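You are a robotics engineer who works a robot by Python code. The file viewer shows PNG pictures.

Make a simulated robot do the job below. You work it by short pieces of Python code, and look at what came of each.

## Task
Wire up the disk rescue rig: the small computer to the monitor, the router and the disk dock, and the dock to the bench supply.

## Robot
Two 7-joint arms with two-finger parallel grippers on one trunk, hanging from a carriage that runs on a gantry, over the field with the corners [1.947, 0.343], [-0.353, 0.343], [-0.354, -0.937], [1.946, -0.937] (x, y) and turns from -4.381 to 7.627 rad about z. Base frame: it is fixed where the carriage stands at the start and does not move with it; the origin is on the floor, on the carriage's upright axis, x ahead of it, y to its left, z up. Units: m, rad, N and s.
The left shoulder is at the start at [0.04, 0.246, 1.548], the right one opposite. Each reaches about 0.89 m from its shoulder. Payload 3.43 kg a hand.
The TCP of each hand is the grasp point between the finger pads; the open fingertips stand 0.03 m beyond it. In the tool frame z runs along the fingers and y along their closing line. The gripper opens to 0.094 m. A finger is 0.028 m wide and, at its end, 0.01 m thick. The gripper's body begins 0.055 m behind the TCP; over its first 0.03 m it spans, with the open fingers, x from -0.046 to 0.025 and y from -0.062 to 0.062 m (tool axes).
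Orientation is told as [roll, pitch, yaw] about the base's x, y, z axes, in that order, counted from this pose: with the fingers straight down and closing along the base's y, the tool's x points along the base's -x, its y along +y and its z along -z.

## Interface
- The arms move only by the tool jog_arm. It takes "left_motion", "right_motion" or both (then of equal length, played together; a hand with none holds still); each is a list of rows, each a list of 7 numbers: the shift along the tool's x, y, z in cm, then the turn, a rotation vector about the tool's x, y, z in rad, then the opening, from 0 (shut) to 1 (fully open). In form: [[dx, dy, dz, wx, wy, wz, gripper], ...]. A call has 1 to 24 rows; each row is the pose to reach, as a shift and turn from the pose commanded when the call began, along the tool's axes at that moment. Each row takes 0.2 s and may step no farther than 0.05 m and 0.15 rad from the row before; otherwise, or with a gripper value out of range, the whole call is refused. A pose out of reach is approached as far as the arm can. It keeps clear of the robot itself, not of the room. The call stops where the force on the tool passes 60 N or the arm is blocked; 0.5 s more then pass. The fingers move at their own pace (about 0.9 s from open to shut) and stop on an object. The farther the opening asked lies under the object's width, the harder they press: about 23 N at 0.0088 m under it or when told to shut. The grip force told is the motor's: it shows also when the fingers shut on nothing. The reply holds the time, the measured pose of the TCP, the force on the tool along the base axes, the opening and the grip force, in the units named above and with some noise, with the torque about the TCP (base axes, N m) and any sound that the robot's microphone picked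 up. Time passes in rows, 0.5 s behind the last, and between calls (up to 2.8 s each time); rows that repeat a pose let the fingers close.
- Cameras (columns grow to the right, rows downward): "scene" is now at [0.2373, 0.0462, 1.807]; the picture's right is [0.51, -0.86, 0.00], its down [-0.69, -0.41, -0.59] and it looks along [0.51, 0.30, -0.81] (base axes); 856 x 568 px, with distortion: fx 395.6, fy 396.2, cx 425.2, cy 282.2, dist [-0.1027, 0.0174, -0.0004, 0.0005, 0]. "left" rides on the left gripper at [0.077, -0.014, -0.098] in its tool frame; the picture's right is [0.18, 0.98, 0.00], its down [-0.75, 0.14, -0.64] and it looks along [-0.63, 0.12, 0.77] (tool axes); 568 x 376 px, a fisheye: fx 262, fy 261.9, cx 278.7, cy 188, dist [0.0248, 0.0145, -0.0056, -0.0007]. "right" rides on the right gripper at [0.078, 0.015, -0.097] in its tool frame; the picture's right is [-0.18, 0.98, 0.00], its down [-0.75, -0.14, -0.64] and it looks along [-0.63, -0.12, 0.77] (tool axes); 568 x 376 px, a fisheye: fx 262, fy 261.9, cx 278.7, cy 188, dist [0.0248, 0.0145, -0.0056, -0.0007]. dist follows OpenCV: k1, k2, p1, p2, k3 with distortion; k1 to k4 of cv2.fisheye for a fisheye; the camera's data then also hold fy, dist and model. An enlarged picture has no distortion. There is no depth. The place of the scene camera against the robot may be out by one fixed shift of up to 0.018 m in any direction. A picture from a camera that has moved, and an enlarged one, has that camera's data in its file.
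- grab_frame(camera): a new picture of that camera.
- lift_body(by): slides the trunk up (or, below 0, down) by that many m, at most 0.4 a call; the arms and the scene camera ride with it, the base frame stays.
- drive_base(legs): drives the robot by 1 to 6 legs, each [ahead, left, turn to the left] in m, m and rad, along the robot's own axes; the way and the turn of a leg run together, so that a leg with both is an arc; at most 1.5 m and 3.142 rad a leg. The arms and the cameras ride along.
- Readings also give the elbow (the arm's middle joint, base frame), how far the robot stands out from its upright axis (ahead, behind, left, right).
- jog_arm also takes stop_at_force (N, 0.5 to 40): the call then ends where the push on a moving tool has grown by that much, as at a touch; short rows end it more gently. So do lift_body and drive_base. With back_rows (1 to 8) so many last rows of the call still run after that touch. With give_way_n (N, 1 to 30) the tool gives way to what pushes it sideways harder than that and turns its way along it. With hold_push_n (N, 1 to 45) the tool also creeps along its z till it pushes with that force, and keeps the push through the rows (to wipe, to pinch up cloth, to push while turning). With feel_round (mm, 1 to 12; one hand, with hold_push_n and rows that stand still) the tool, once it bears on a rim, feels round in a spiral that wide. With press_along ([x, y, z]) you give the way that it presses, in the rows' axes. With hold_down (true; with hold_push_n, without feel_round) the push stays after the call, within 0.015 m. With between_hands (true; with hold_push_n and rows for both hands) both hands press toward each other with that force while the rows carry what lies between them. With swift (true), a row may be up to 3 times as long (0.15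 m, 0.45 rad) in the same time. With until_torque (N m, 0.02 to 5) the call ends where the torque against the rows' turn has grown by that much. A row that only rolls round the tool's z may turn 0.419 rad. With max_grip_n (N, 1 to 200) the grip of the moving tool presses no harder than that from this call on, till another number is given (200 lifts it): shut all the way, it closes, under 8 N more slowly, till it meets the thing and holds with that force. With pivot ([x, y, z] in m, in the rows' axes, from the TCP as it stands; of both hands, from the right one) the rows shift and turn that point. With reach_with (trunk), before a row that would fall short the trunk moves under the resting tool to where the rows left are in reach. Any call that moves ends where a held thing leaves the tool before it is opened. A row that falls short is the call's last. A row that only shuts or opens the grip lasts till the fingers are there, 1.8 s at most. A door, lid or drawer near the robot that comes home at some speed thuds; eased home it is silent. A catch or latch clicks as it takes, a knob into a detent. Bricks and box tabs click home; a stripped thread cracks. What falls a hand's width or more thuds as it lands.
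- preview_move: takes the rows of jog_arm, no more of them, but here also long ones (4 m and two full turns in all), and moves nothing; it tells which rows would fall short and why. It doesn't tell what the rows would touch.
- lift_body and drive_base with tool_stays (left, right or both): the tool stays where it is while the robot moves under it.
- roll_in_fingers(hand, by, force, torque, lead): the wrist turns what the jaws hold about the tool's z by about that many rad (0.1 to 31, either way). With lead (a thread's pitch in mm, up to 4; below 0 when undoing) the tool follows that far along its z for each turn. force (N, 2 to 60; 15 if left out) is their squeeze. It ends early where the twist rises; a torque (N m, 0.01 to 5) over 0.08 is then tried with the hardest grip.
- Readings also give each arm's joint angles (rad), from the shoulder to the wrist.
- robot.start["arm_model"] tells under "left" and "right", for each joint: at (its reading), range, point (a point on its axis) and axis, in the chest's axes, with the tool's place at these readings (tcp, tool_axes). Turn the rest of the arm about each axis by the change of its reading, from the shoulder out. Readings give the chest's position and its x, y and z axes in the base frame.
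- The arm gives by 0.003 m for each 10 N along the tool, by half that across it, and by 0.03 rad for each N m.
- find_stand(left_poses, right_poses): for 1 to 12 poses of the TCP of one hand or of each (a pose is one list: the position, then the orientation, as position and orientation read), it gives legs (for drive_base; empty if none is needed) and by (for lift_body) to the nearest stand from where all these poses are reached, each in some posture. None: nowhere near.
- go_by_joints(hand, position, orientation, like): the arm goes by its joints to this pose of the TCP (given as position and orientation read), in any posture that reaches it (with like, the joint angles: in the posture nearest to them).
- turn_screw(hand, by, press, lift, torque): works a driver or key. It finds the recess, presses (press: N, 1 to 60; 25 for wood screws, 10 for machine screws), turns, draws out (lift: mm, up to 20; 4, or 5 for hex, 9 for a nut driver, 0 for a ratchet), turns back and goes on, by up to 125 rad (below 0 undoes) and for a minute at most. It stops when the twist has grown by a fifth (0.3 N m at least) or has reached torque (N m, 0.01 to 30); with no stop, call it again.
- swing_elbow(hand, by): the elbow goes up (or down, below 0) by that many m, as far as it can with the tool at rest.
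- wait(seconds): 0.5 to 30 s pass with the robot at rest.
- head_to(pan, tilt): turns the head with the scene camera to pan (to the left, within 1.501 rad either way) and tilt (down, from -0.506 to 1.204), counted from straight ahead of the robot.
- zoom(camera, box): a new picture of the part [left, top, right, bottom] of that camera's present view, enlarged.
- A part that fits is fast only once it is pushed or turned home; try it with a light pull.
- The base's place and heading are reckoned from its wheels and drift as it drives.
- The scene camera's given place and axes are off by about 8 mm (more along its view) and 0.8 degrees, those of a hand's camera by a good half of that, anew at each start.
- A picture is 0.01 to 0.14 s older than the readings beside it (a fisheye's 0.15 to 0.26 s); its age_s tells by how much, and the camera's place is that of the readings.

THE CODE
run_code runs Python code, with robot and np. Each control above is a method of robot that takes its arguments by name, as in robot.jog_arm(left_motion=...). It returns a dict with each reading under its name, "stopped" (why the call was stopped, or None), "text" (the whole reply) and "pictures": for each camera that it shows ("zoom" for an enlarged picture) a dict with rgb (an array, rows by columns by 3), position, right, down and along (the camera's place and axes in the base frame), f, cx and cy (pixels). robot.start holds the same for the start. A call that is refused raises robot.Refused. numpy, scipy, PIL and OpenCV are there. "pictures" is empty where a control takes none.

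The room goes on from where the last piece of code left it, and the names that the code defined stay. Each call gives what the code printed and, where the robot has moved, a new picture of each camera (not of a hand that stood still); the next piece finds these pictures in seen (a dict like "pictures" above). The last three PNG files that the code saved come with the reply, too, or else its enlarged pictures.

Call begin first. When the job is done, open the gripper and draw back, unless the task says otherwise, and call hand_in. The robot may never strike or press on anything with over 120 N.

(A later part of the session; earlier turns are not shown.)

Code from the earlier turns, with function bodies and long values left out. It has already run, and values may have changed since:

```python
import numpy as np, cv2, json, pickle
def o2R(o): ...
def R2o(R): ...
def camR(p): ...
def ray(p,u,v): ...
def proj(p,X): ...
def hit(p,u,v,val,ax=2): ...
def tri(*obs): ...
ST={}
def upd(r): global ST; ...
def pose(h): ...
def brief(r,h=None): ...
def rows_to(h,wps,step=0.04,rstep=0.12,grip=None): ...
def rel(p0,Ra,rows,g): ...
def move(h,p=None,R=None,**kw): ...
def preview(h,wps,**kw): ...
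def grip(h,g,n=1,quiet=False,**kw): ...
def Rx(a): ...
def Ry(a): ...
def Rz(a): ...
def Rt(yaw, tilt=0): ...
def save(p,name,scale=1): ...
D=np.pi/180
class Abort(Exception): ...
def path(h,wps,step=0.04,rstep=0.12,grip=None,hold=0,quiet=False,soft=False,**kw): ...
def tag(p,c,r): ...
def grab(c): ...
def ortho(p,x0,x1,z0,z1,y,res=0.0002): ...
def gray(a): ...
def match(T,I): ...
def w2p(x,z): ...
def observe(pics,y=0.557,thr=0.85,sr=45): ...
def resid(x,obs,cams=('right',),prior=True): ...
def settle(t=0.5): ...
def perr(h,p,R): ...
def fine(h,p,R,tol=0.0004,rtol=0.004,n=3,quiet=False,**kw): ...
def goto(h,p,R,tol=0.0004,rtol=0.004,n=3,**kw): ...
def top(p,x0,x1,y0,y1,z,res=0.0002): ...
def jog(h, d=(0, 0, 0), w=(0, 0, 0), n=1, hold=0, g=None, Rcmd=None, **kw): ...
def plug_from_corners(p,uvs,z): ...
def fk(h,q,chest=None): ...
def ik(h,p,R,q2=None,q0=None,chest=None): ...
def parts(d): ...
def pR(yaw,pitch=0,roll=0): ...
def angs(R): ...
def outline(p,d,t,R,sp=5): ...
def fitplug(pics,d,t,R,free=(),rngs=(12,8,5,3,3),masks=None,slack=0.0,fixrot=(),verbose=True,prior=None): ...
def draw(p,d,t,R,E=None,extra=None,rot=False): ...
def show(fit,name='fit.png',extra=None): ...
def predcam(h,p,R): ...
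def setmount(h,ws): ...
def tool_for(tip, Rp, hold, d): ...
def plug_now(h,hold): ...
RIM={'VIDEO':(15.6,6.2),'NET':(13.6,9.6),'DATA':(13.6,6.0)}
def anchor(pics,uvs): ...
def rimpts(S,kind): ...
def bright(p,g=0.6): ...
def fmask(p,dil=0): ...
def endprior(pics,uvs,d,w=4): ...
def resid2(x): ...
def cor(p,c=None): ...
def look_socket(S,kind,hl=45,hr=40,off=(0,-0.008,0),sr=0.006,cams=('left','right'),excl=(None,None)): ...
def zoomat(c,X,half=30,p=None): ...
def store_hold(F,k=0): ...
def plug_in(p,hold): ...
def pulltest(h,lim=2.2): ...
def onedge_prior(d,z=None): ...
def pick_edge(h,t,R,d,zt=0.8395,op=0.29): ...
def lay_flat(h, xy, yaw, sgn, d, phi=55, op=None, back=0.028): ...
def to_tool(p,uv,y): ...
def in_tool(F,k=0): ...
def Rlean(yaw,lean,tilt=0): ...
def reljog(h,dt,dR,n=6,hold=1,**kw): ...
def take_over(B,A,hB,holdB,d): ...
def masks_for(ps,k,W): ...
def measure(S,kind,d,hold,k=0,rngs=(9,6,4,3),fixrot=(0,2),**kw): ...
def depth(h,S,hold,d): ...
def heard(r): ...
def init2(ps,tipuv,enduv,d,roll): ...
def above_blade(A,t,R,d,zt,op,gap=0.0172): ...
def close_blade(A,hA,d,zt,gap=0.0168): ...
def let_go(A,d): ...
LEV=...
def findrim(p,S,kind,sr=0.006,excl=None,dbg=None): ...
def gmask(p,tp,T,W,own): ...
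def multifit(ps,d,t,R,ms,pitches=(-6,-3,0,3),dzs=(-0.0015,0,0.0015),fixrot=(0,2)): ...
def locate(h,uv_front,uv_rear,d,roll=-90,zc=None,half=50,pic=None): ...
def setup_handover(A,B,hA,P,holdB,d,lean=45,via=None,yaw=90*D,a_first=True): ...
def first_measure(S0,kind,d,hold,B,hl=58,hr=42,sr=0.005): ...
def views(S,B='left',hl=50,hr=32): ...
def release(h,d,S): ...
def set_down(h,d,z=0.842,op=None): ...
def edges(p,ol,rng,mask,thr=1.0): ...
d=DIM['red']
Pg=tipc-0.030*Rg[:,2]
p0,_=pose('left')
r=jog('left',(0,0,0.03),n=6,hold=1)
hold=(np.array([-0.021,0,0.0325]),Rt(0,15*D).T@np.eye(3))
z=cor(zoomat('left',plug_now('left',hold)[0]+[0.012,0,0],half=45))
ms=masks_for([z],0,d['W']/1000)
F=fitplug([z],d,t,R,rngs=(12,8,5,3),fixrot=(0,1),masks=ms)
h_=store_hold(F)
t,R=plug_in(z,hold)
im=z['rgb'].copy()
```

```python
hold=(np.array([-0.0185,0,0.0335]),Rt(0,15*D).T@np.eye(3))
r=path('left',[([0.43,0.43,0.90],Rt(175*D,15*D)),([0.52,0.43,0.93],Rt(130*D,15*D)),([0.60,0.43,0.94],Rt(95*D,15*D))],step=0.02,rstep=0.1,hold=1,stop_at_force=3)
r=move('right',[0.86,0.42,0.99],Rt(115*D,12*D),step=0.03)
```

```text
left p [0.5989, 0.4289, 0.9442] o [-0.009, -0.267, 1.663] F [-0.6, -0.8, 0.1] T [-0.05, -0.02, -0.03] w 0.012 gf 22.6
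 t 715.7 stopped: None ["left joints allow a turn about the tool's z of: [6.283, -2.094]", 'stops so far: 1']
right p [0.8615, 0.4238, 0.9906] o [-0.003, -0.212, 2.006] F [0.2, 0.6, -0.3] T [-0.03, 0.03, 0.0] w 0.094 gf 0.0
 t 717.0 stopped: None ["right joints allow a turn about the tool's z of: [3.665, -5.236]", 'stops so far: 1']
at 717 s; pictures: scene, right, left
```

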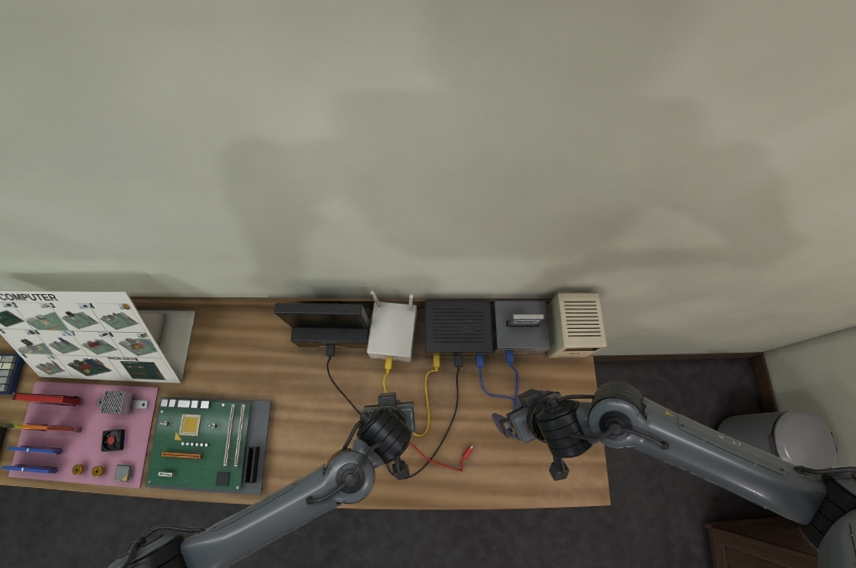

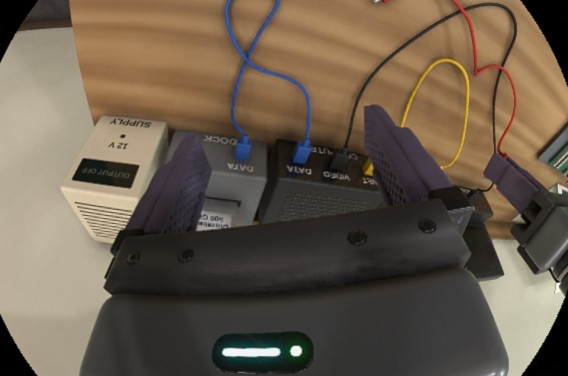

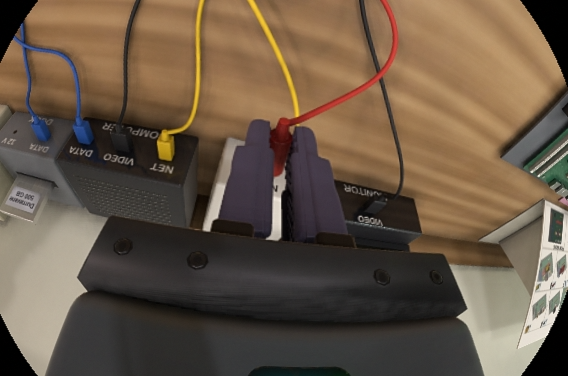

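```python
r=upd(robot.drive_base(legs=[[0,-0.26,0]],stop_at_force=4)); brief(r); print(r['robot x, y, heading'],r['chest position'])
settle()
```

```text
left p [0.8579, 0.431, 0.9435] o [-0.006, -0.265, 1.674] F [-0.1, -0.4, -0.6] T [0.0, 0.01, -0.04] w 0.012 gf 23.1
right p [1.1198, 0.4274, 0.991] o [-0.002, -0.214, 2.013] F [0.7, 0.4, 0.5] T [0.01, -0.02, 0.03] w 0.094 gf 0.0
 t 722.7 stopped: None ['stops so far: 1']
[0.9235, 0.1455, 1.587] [0.9248, 0.1505, 1.5425]
at 724 s; pictures: scene, right, left
```

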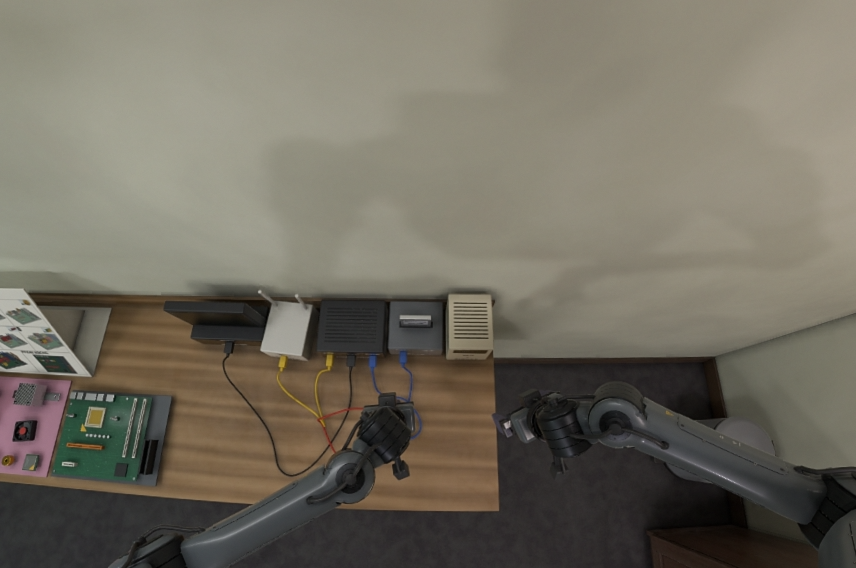

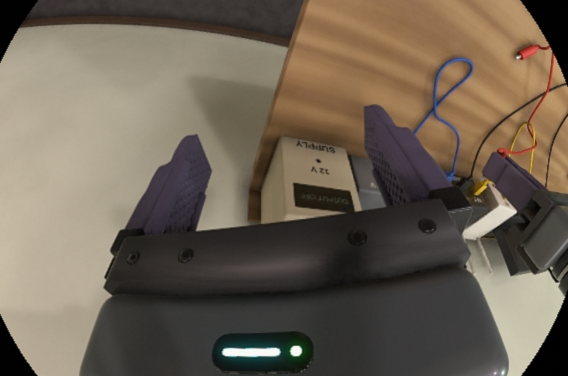

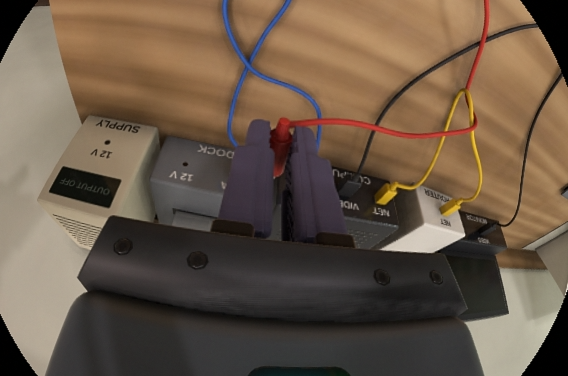

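```python
r1=robot.zoom(camera='left',box=[400,40,560,240]); save(r1['pictures']['zoom'],'a.png')
r2=robot.zoom(camera='scene',box=[240,330,420,480]); save(r2['pictures']['zoom'],'b.png')
r3=robot.zoom(camera='right',box=[440,30,568,220]); save(r3['pictures']['zoom'],'c.png')
```

```text
at 725 s; pictures: a.png, b.png, c.png
```

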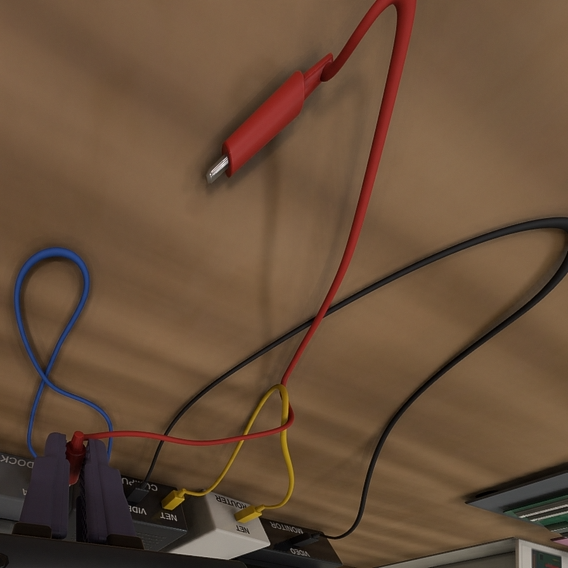

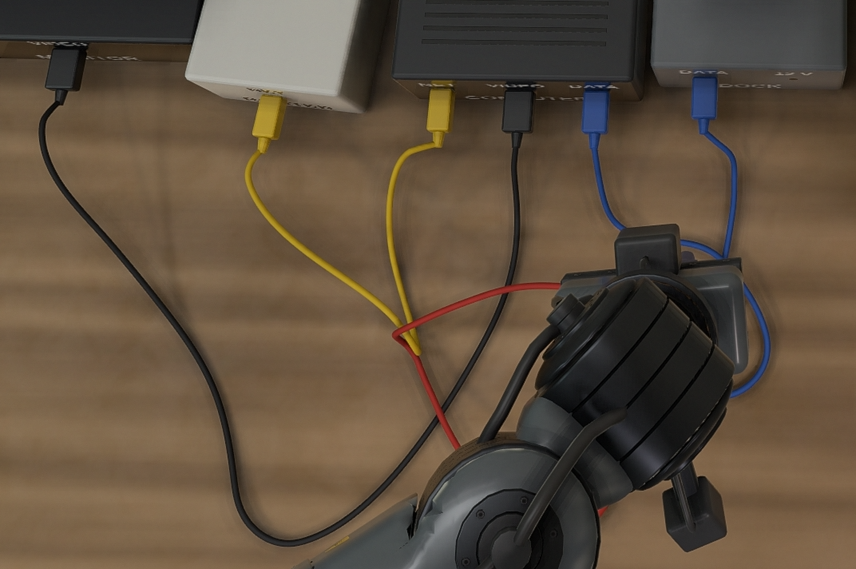

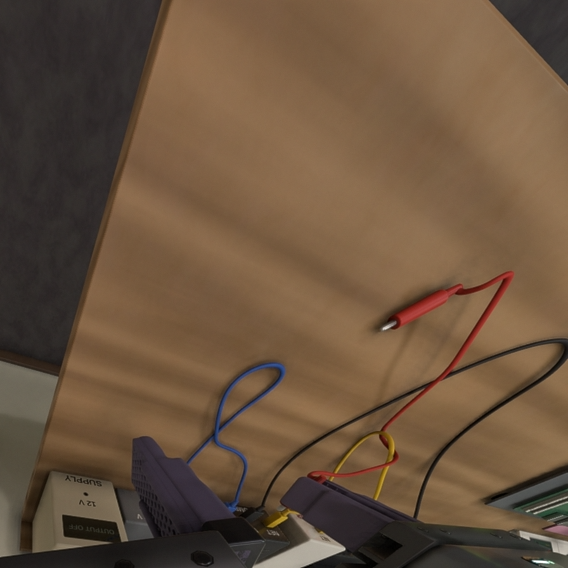

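```python
r=path('left',[([0.80,0.36,0.94],Rt(95*D,15*D)),([0.76,0.28,0.94],Rt(90*D,15*D))],step=0.02,rstep=0.1,hold=1,stop_at_force=3)
settle(1.0)
r2=robot.zoom(camera='scene',box=[240,330,450,520]); save(r2['pictures']['zoom'],'b.png')
```

```text
left p [0.76, 0.2796, 0.9383] o [0.0, -0.26, 1.575] F [-0.8, -0.6, -0.5] T [-0.02, 0.04, -0.02] w 0.012 gf 23.5
 t 732.5 stopped: None ["left joints allow a turn about the tool's z of: [5.76, -3.316]", 'stops so far: 1']
at 734 s; pictures: scene, left, b.png
```

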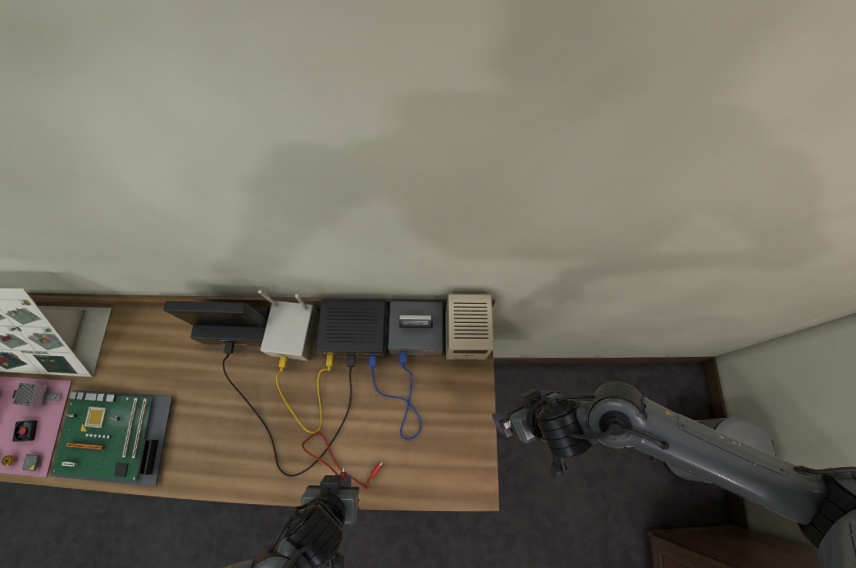

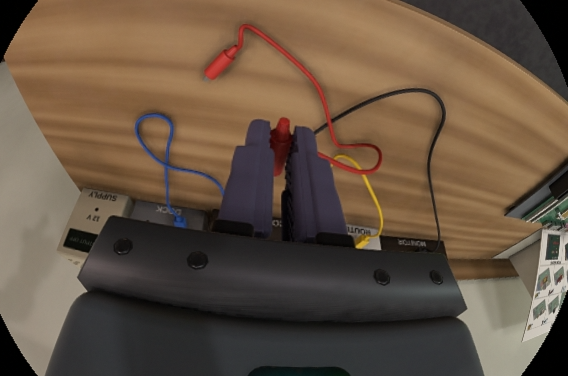

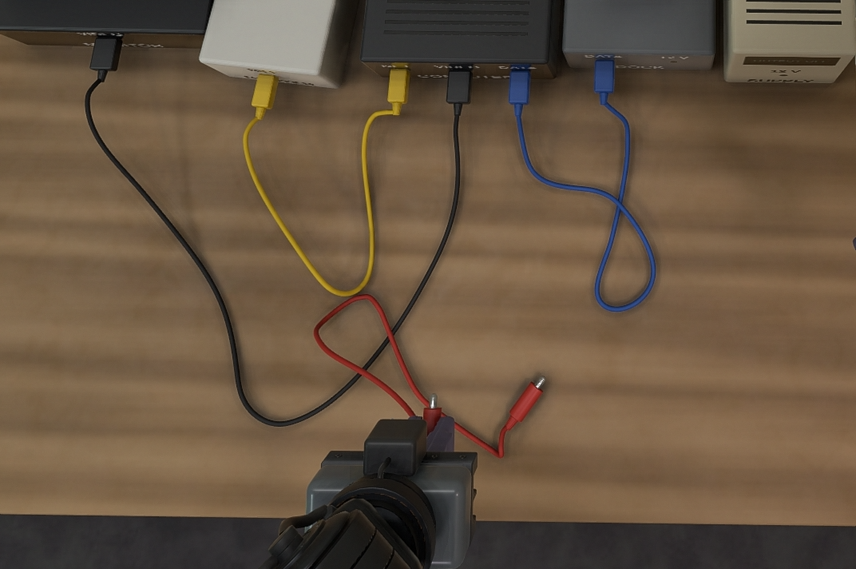

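```python
r=path('left',[([0.83,0.28,0.99],Rt(90*D,15*D)),([0.95,0.31,0.99],Rt(90*D,15*D))],step=0.02,rstep=0.1,hold=1,stop_at_force=3)
settle(0.5)
r2=robot.zoom(camera='scene',box=[260,330,500,520]); save(r2['pictures']['zoom'],'b.png')
```

```text
left p [0.9495, 0.3066, 0.9911] o [-0.002, -0.265, 1.567] F [0.4, 0.1, -0.7] T [-0.02, -0.01, 0.01] w 0.012 gf 22.8
 t 742.6 stopped: None ["left joints allow a turn about the tool's z of: [2.793, -1.222]", 'stops so far: 1']
at 744 s; pictures: scene, left, b.png
```

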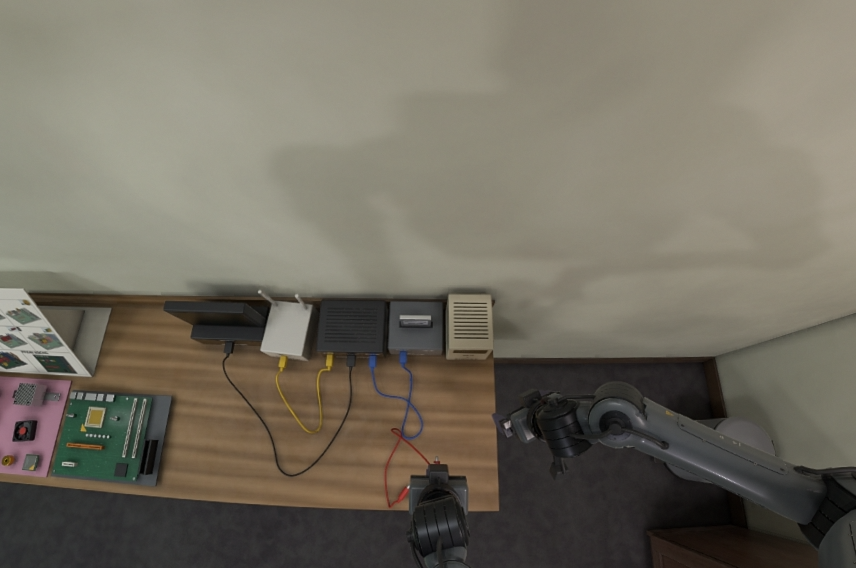

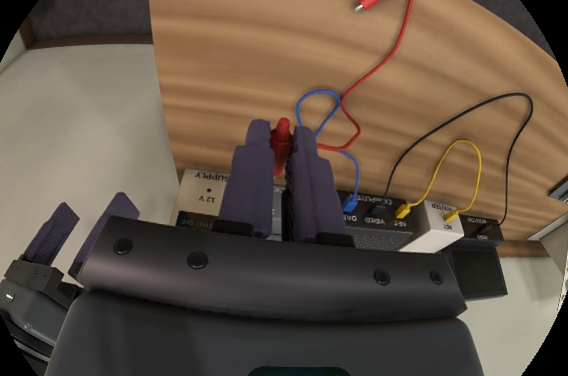

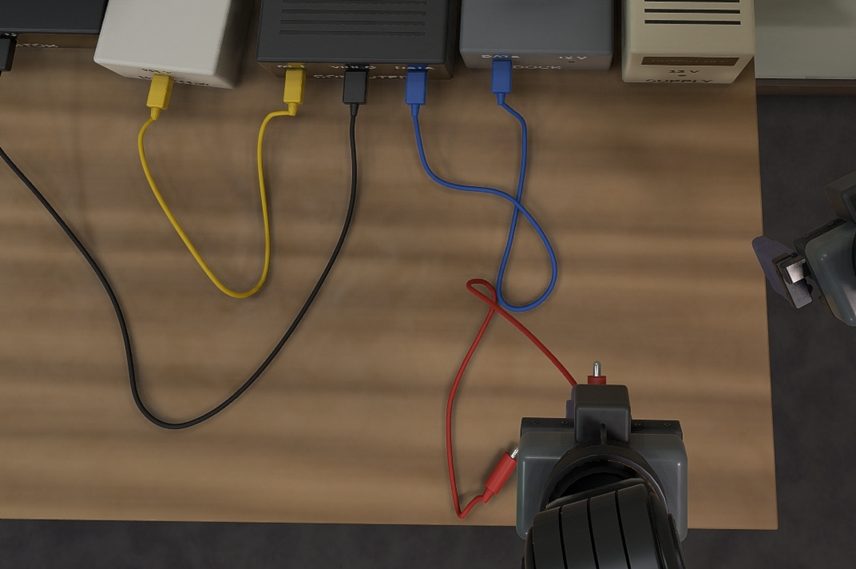

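```python
r=move('right',[1.16,0.43,0.99],Rt(130*D,20*D),step=0.03)
r=path('left',[([0.99,0.37,0.985],Rt(90*D,15*D)),([0.99,0.47,0.96],Rt(90*D,15*D))],step=0.02,rstep=0.1,hold=1,stop_at_force=3)
settle(0.5)
r2=robot.zoom(camera='scene',box=[300,330,540,520]); save(r2['pictures']['zoom'],'b.png')
```

```text
right p [1.16, 0.4297, 0.9903] o [0.0, -0.347, 2.269] F [-0.1, 0.4, -0.4] T [-0.01, 0.0, 0.02] w 0.094 gf 0.0
 t 746.5 stopped: None ["right joints allow a turn about the tool's z of: [3.142, -4.189]", 'stops so far: 1']
left p [0.9896, 0.4721, 0.9612] o [0.001, -0.258, 1.564] F [0.0, -0.3, 0.4] T [0.01, -0.01, -0.01] w 0.012 gf 23.4
 t 754.3 stopped: None ["left joints allow a turn about the tool's z of: [6.283, 0.0]", 'stops so far: 1']
at 755 s; pictures: scene, right, left, b.png
```

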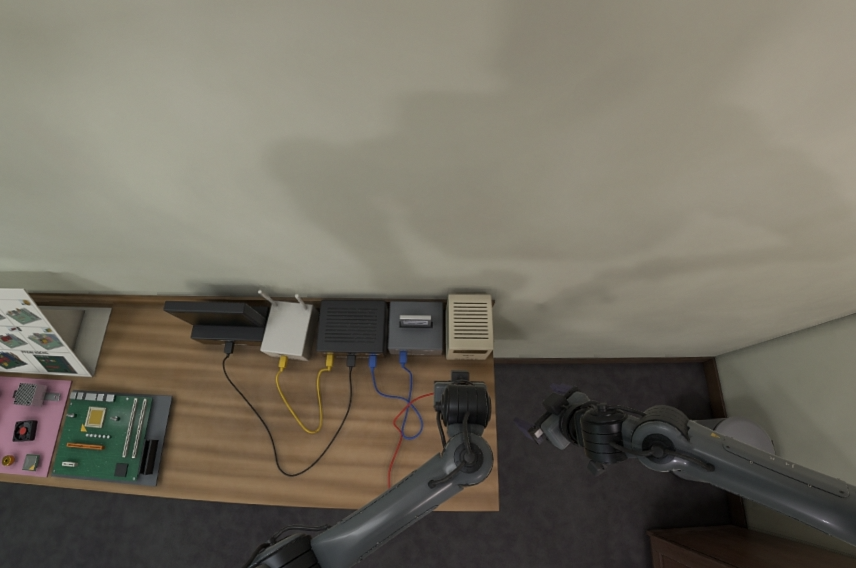

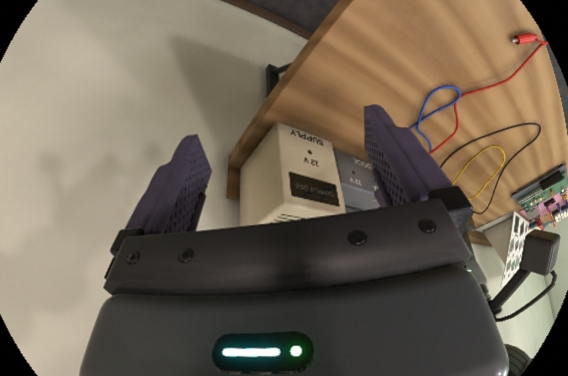

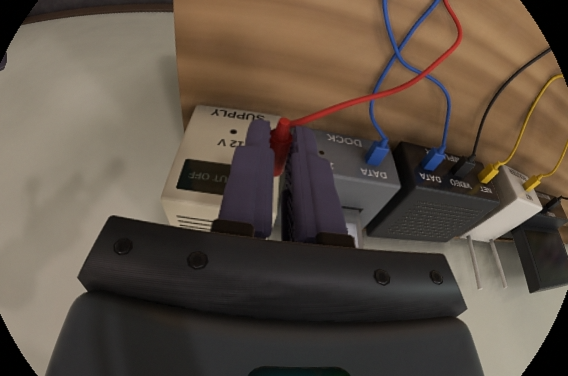

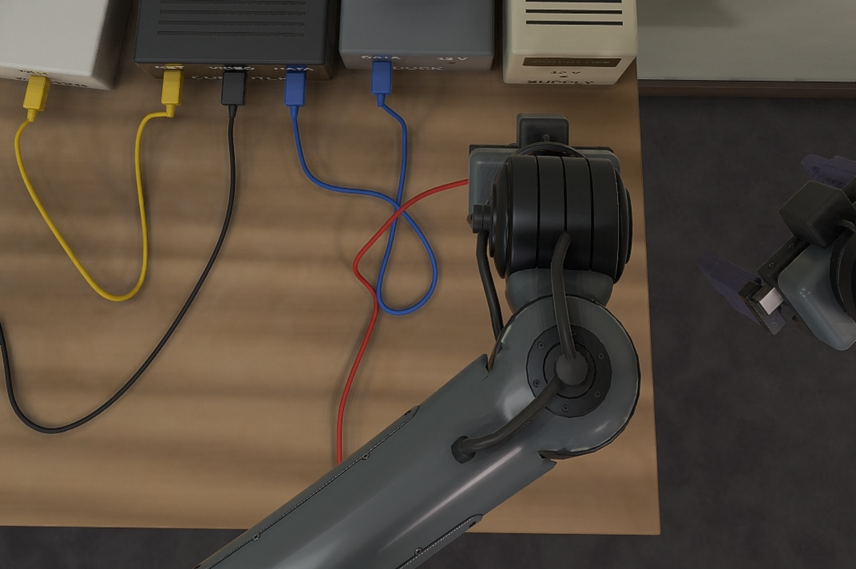

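```python
print(ST['left_joint angles']); print([j['range'] for j in robot.start['arm_model']['left']['joints']] if 'joints' in robot.start['arm_model']['left'] else robot.start['arm_model']['left'])
SV1=np.array([0.9305,0.5718,0.840]); SV2=np.array([1.0255,0.5618,0.840])
Rl=Rlean(90*D,-18*D,15*D)
def tcp_for(tip,Rtool,hold,d):
    return np.array(tip)-Rtool@(hold[0]+hold[1][:,0]*d['bl']/1000)
P1=tcp_for(SV1-[0,0.03,0],Rl,hold,d); P2=tcp_for(SV1+[0,0.012,0],Rl,hold,d); print(P1,P2)
preview('left',[([0.94,0.49,0.92],Rl),(P1,Rl),(P2,Rl)])
```

```text
[-0.035, -0.147, -0.983, 1.379, 0.944, -1.173, 0.028]
{'at': [0.2049, 0.14347, 0.4852, 1.57446, 0.11572, -1.82422, -0.61575], 'range': [[-1.15192, 2.96706], [-0.40143, 2.56563], [-2.56563, 2.56563], [0.03491, 2.51327], [-1.46608, 1.46608], [-2.00713, 2.00713], [-3.00197, 3.00197]], 'point': [[0.04, 0.1732, 0.0], [0.04, 0.2462, 0.0], [0.0605, 0.2607, -0.0985], [0.1349, 0.3091, -0.3206], [0.3824, 0.4441, -0.2804], [0.4441, 0.4878, -0.2608], [0.4441, 0.4878, -0.3158]], 'axis': [[0.0, -1.0, 0.0], [0.9791, 0.0, 0.2035], [-0.2014, -0.1431, 0.969], [0.4824, -0.8755, -0.029], [-0.2046, -0.1448, 0.9681], [0.5776, -0.8163, 0.0], [0.0, 0.0, 1.0]], 'slides': [False, False, False, False, False, False, False], 'tcp': [0.4441, 0.4878, -0.4508], 'tool_axes': [[-1.0, -0.0001, 0.0], [-0.0001, 1.0, 0.0], [0.0, 0.0, -1.0]]}
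[0.922  0.5061 0.8662] [0.922  0.5481 0.8662]
every row is in reach
at 755 s; pictures: scene
```

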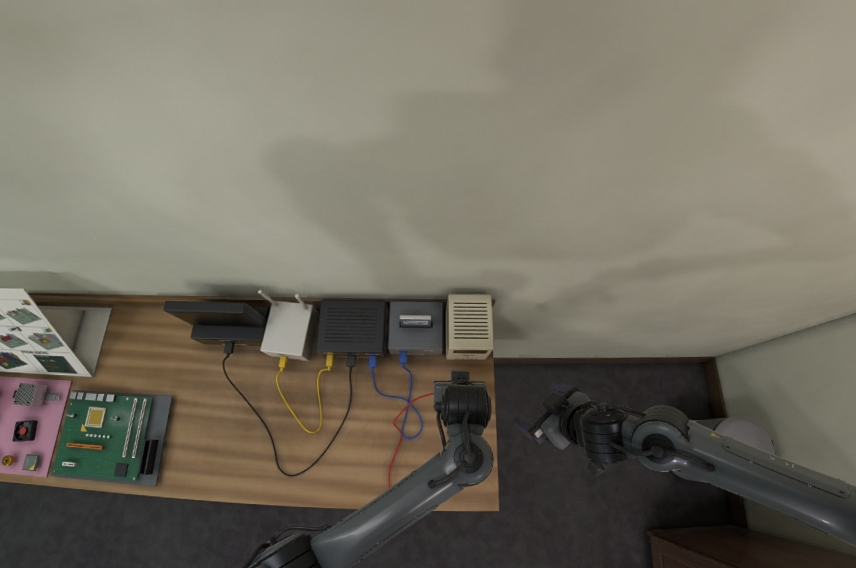

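```python
r=path('left',[([0.94,0.49,0.92],Rl),(P1,Rl)],step=0.02,rstep=0.1,hold=1,stop_at_force=3)
Ro=Rt(155*D,32*D); Po=SV1+[0.125,-0.10,0.05]
print(preview('right',[(Po+[0.03,-0.01,0.04],Ro),(Po,Ro)])['text'])
r=path('right',[(Po+[0.03,-0.01,0.04],Ro),(Po,Ro)],step=0.02,hold=1,stop_at_force=4)
settle(); views(SV1,'left',hl=58,hr=45)
```

```text
left p [0.925, 0.5044, 0.8626] o [-0.327, -0.251, 1.66] F [-0.2, -0.3, -0.3] T [0.04, 0.03, -0.01] w 0.012 gf 23.4
 t 760.2 stopped: None ["left joints allow a turn about the tool's z of: [5.76, 0.0]", 'stops so far: 1']
every row is in reach
every row is in reach
right p [1.0528, 0.4711, 0.8876] o [-0.003, -0.56, 2.71] F [0.1, 0.3, -0.5] T [0.0, -0.01, 0.0] w 0.094 gf 0.0
 t 766.7 stopped: None ["right joints allow a turn about the tool's z of: [3.665, -4.189]", 'stops so far: 1']
at 767 s; pictures: scene, right, left, b.png
```

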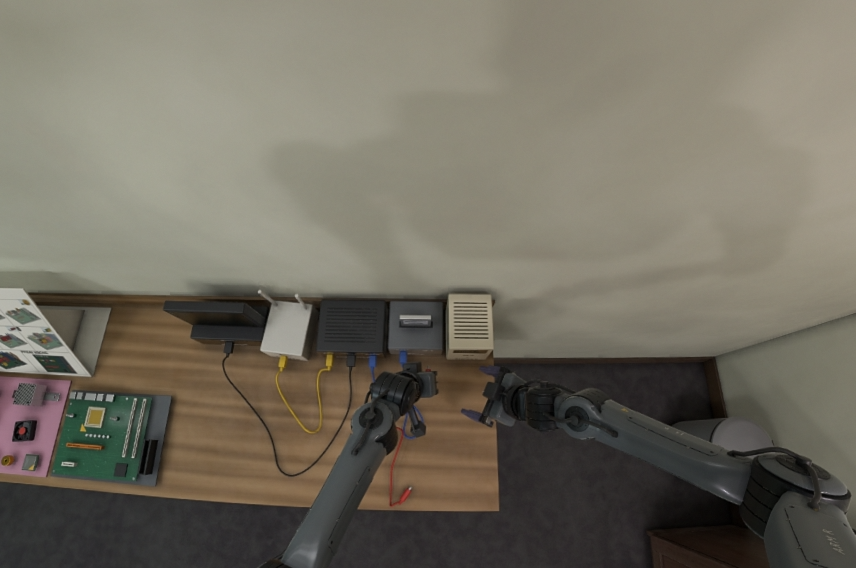

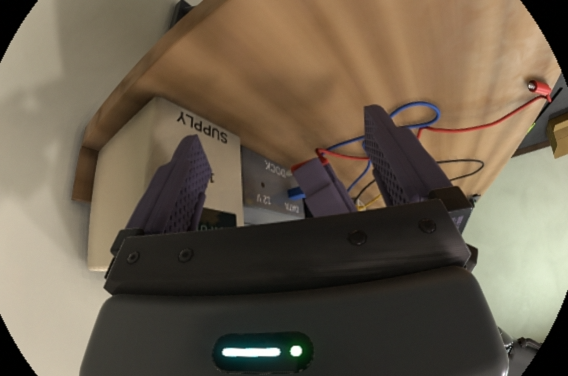

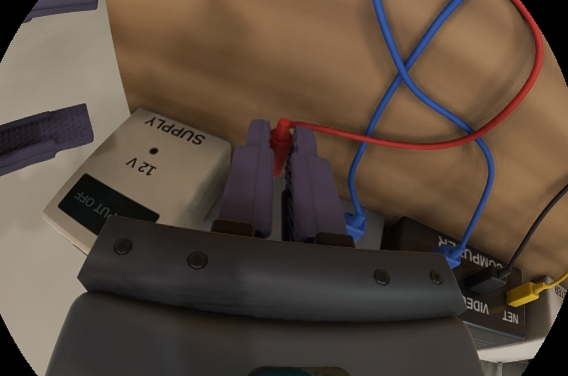

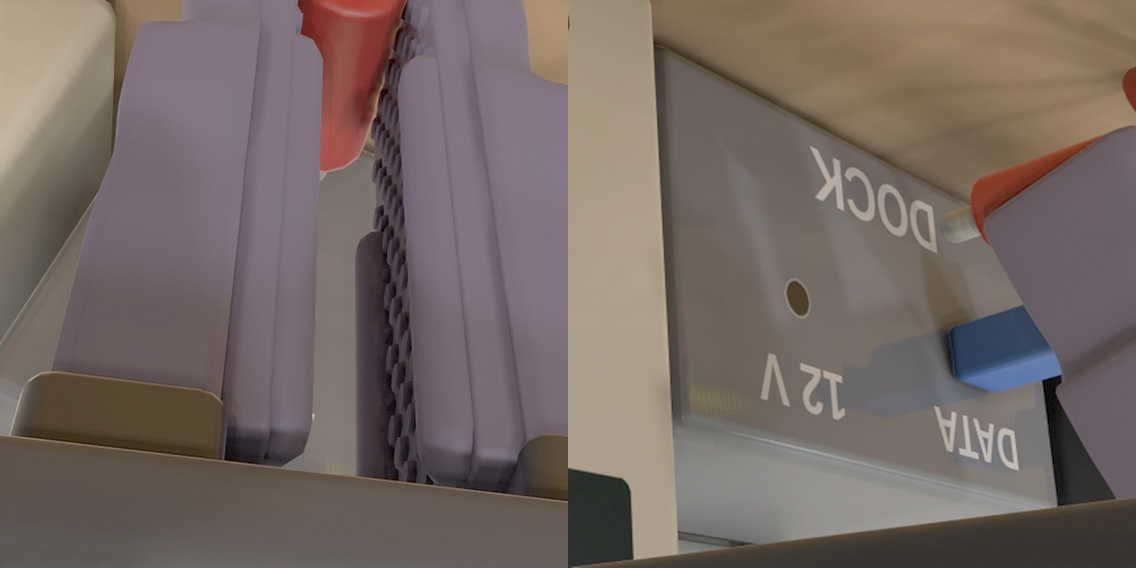

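```python
RIM['V12g']=(7,7); LEV['V12g']=(0.12,0.55,0.35); RIM['V12w']=(7,7); LEV['V12w']=(0.12,0.55,0.6)
goto('left',P1+[-0.004,0,0.004],Rl); settle()
views(SV1,'left',hl=45,hr=40)
```

```text
left p [0.9192, 0.506, 0.8695] o [-0.326, -0.252, 1.657] F [0.7, 0.1, -0.3] T [-0.03, -0.01, 0.01] w 0.012 gf 22.8
 t 771.6 stopped: None ['stops so far: 1']
at 772 s; pictures: scene, left, b.png
```

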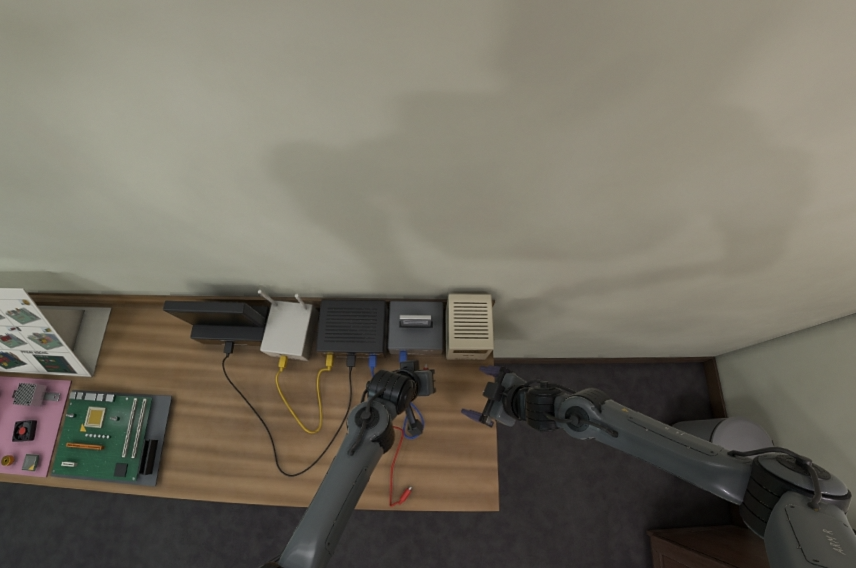

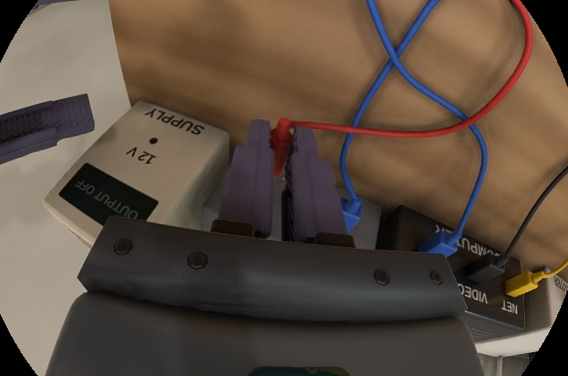

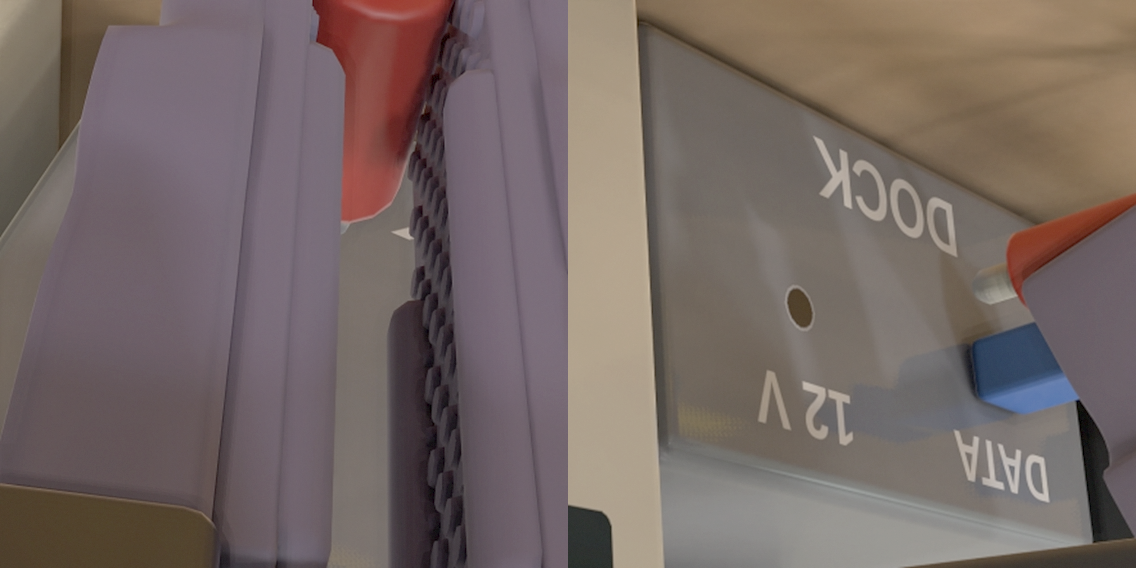

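```python
goto('left',P1+[0.0135,0,-0.002],Rl); settle()
views(SV1,'left',hl=45,hr=40)
```

```text
left p [0.9351, 0.5064, 0.8654] o [-0.313, -0.244, 1.653] F [0.9, 0.7, -0.6] T [-0.01, 0.0, -0.01] w 0.012 gf 23.4
 t 776.4 stopped: None ['stops so far: 1']
at 777 s; pictures: scene, left, b.png
```

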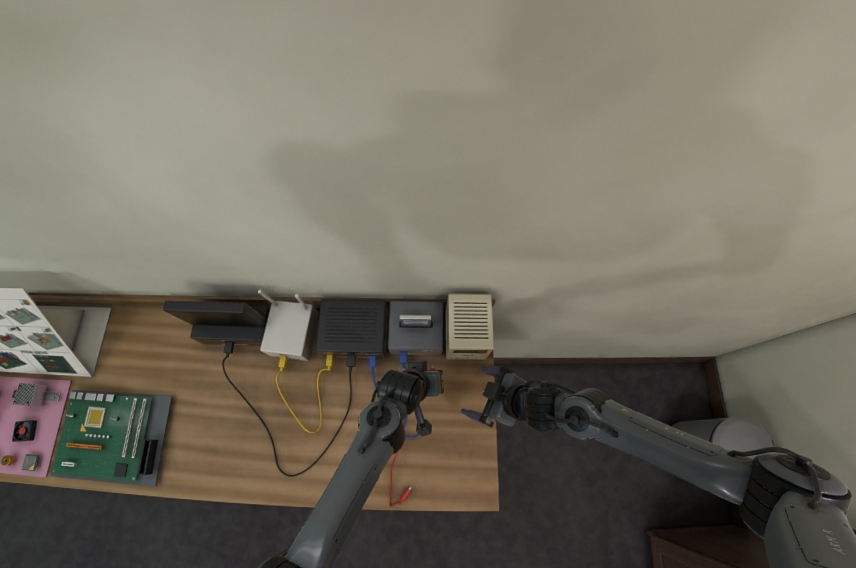

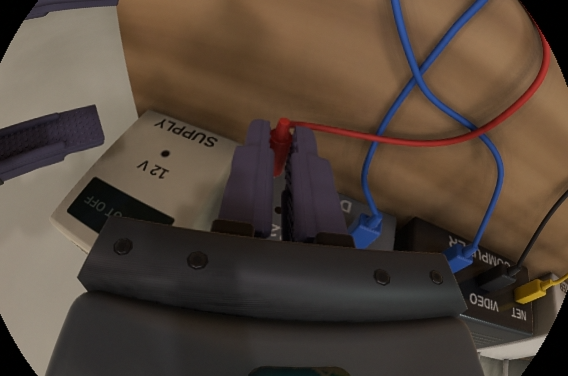

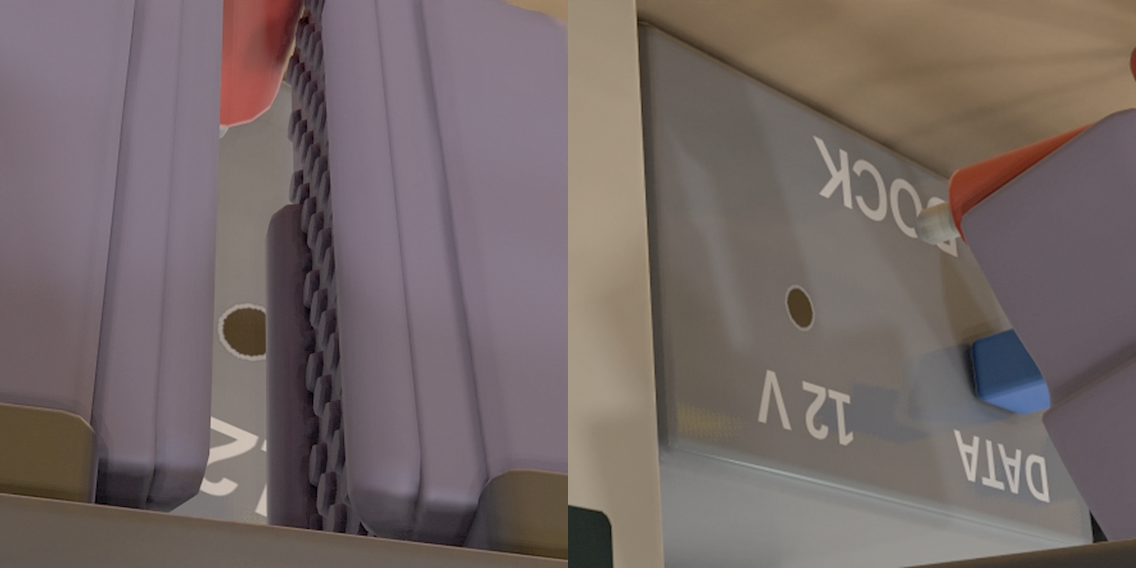

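```python
S,ps=look_socket(SV1,'V12g',hl=62,hr=48,off=(0,-0.04,0),sr=0.004,cams=('left','right'))
t,R=plug_in(ps[0],hold); ms=masks_for(ps,0,d['W']/1000)
ims=[]
for p,m in zip(ps,ms):
    im=bright(p).copy(); im[m]=(im[m]*0.7).astype(np.uint8)
    for k,i,j,a,uv,n in outline(p,d,t,R)[0]: cv2.circle(im,(int(uv[0]),int(uv[1])),1,(0,255,0),-1)
    for uv in proj(p,rimpts(S,'V12g')): cv2.circle(im,(int(uv[0]),int(uv[1])),1,(0,255,255),-1)
    ims.append(im)
save(np.hstack(ims),'o.png')
```

```text
socket [0.9317 0.5703 0.8409] [0.0001, 0.0001] [0.96, 0.96]
at 777 s; pictures: rim.png, o.png
```

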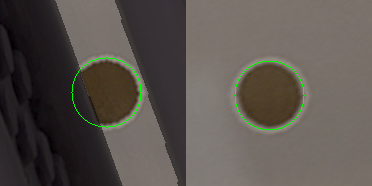

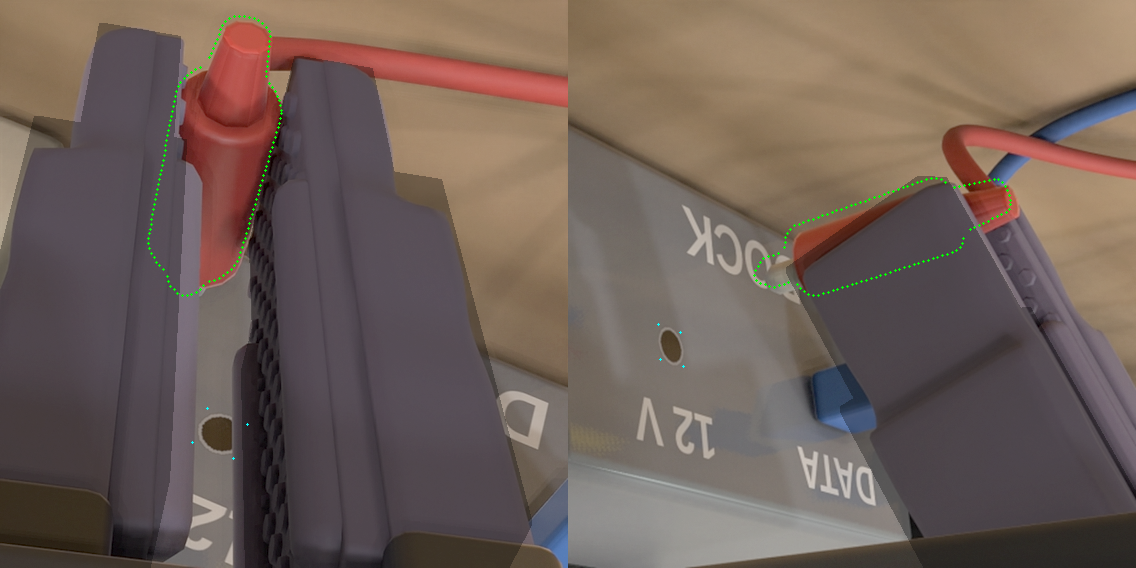

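```python
F=multifit(ps,d,t,R,ms,pitches=(-3,0,3),dzs=(0,0.0015),fixrot=(0,)); show(F)
h_=store_hold(F); print(h_[0],angs(Rt(0,15*D)@h_[1]), 'tip-S',(F[0]+F[1][:,0]*d['bl']/1000-S)*1000)
```

```text
best 725 [0.9433 0.5318 0.8399] [ 89.9  -0.2 -17.5]
[-0.0183 -0.0001  0.0319] [-0.2619  0.03   -0.0002] tip-S [ 11.6132 -29.2889  -0.9588]
at 777 s; pictures: fit.png
```

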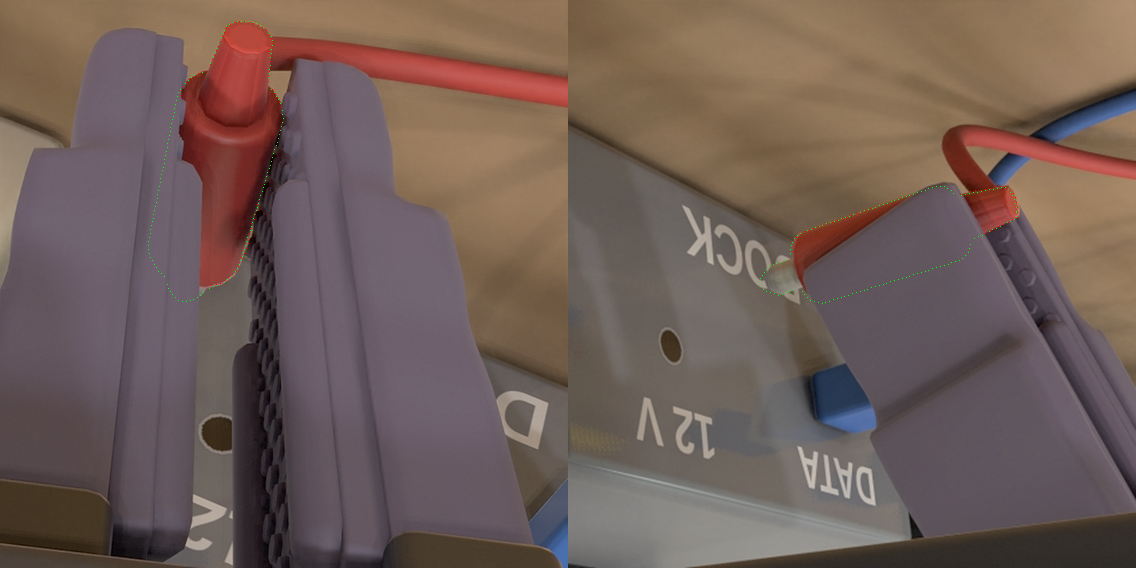

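```python
hold=h_; S1=S.copy()
off=F[0]+F[1][:,0]*d['bl']/1000-S
tp0=pose('left')[0].copy()
Pt=tp0+(np.array([0,-0.007,0])-off)
fine('left',Pt,Rl); settle()
def obs_check(h,O,S,kind,hold,half=30):
    zo=cor(zoomat(O,S-[0,0.015,0],half=half)); zh=cor(zoomat(h,S-[0,0.025,0],half=55))
    uv,sc=findrim(zo,S,kind,sr=0.003)
    # shift the observer so that its ray meets S
    o=np.array(zo['position']); X=hit(zo,*uv,S[1],1); v=(X-o)/np.linalg.norm(X-o); e=(S-X); e-=v*(e@v); zo=dict(zo,position=o+e)
    t,R=plug_in(zh,hold); print('rim',round(sc,2),'obs shift',np.round(e*1000,2),'tip-S model',np.round((t+R[:,0]*d['bl']/1000-S)*1000,2),np.round(angs(R),1))
    ps=[zh,zo]; ms=masks_for(ps,0,d['W']/1000)
    F=fitplug(ps,d,t,R,fixrot=(0,1,2),rngs=(12,8,5,3),masks=ms); t,R=F[:2]; off=t+R[:,0]*d['bl']/1000-S; print('tip-S refit',np.round(off*1000,2))
    ims=[]
    for p in ps:
        im=bright(p).copy()
        for k,i,j,a,uv,n in outline(p,d,t,R)[0][::2]: cv2.circle(im,(int(uv[0]),int(uv[1])),1,(0,255,0),-1)
        for uv in proj(p,np.array([S+[0,-s_,0] for s_ in np.arange(0,0.03,0.002)])): cv2.circle(im,(int(uv[0]),int(uv[1])),1,(0,255,255),-1)
        ims.append(im)
    save(np.hstack(ims),'o.png'); return off,F
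off,F=obs_check('left','right',S1,'V12g',hold)
```

```text
left p [0.9223, 0.5276, 0.8668] o [-0.33, -0.253, 1.66] F [-0.1, -0.6, -0.1] T [0.02, -0.04, -0.01] w 0.012 gf 22.6
 t 780.7 stopped: None ['stops so far: 1']
rim 0.95 obs shift [0.06 0.1  0.04] tip-S model [-0.88 -8.08  1.68] [ 90.1   0.2 -18.2]
fit t [0.9309 0.5536 0.8418] yaw/pitch/roll [ 90.1   0.2 -18.2] n [75, 60] med|e| 0.42 {} 
tip-S refit [-0.85 -7.46  0.96]
at 781 s; pictures: scene, left, o.png
```

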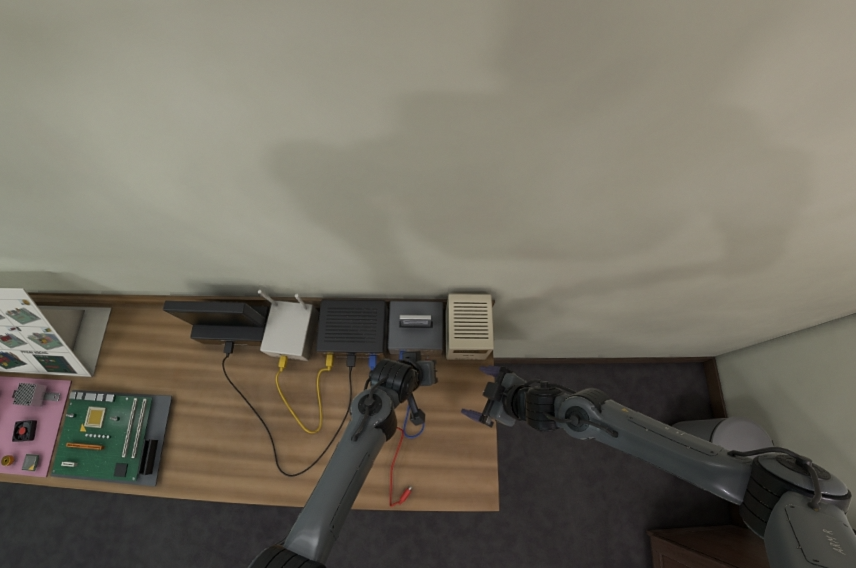

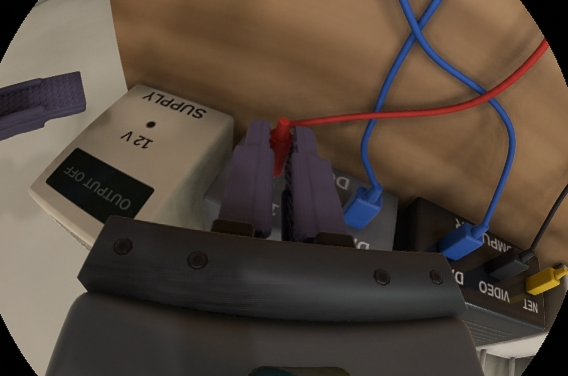

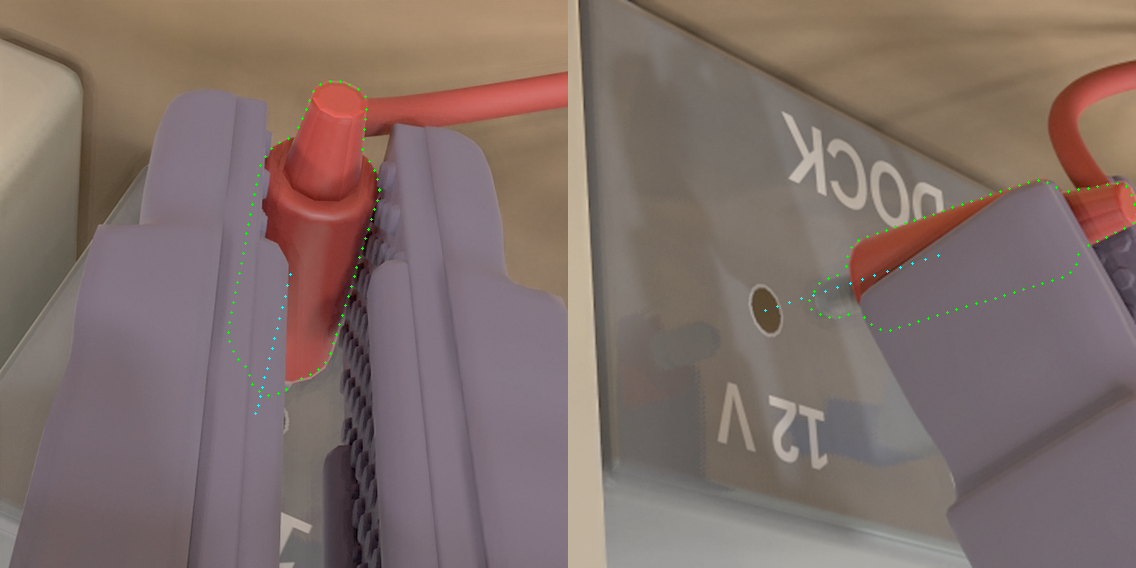

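```python
r=jog('left',(0.0008,0.004,-0.0009),n=4,hold=2); brief(r,'left'); settle()
off,F=obs_check('left','right',S1,'V12g',hold)
```

```text
left p [0.9227, 0.5303, 0.8666] o [-0.33, -0.253, 1.66] F [-0.4, -0.4, -0.1] T [-0.02, -0.03, 0.0] w 0.012 gf 22.8
 t 782.5 stopped: None ["left joints allow a turn about the tool's z of: [5.76, 0.0]", 'stops so far: 1']
rim 0.94 obs shift [-0.01  0.08  0.15] tip-S model [-0.55 -3.95  1.12] [ 90.1   0.2 -18.2]
fit t [0.9313 0.5577 0.8412] yaw/pitch/roll [ 90.1   0.2 -18.2] n [76, 67] med|e| 0.44 {} 
tip-S refit [-0.48 -3.33  0.36]
at 783 s; pictures: scene, left, o.png
```

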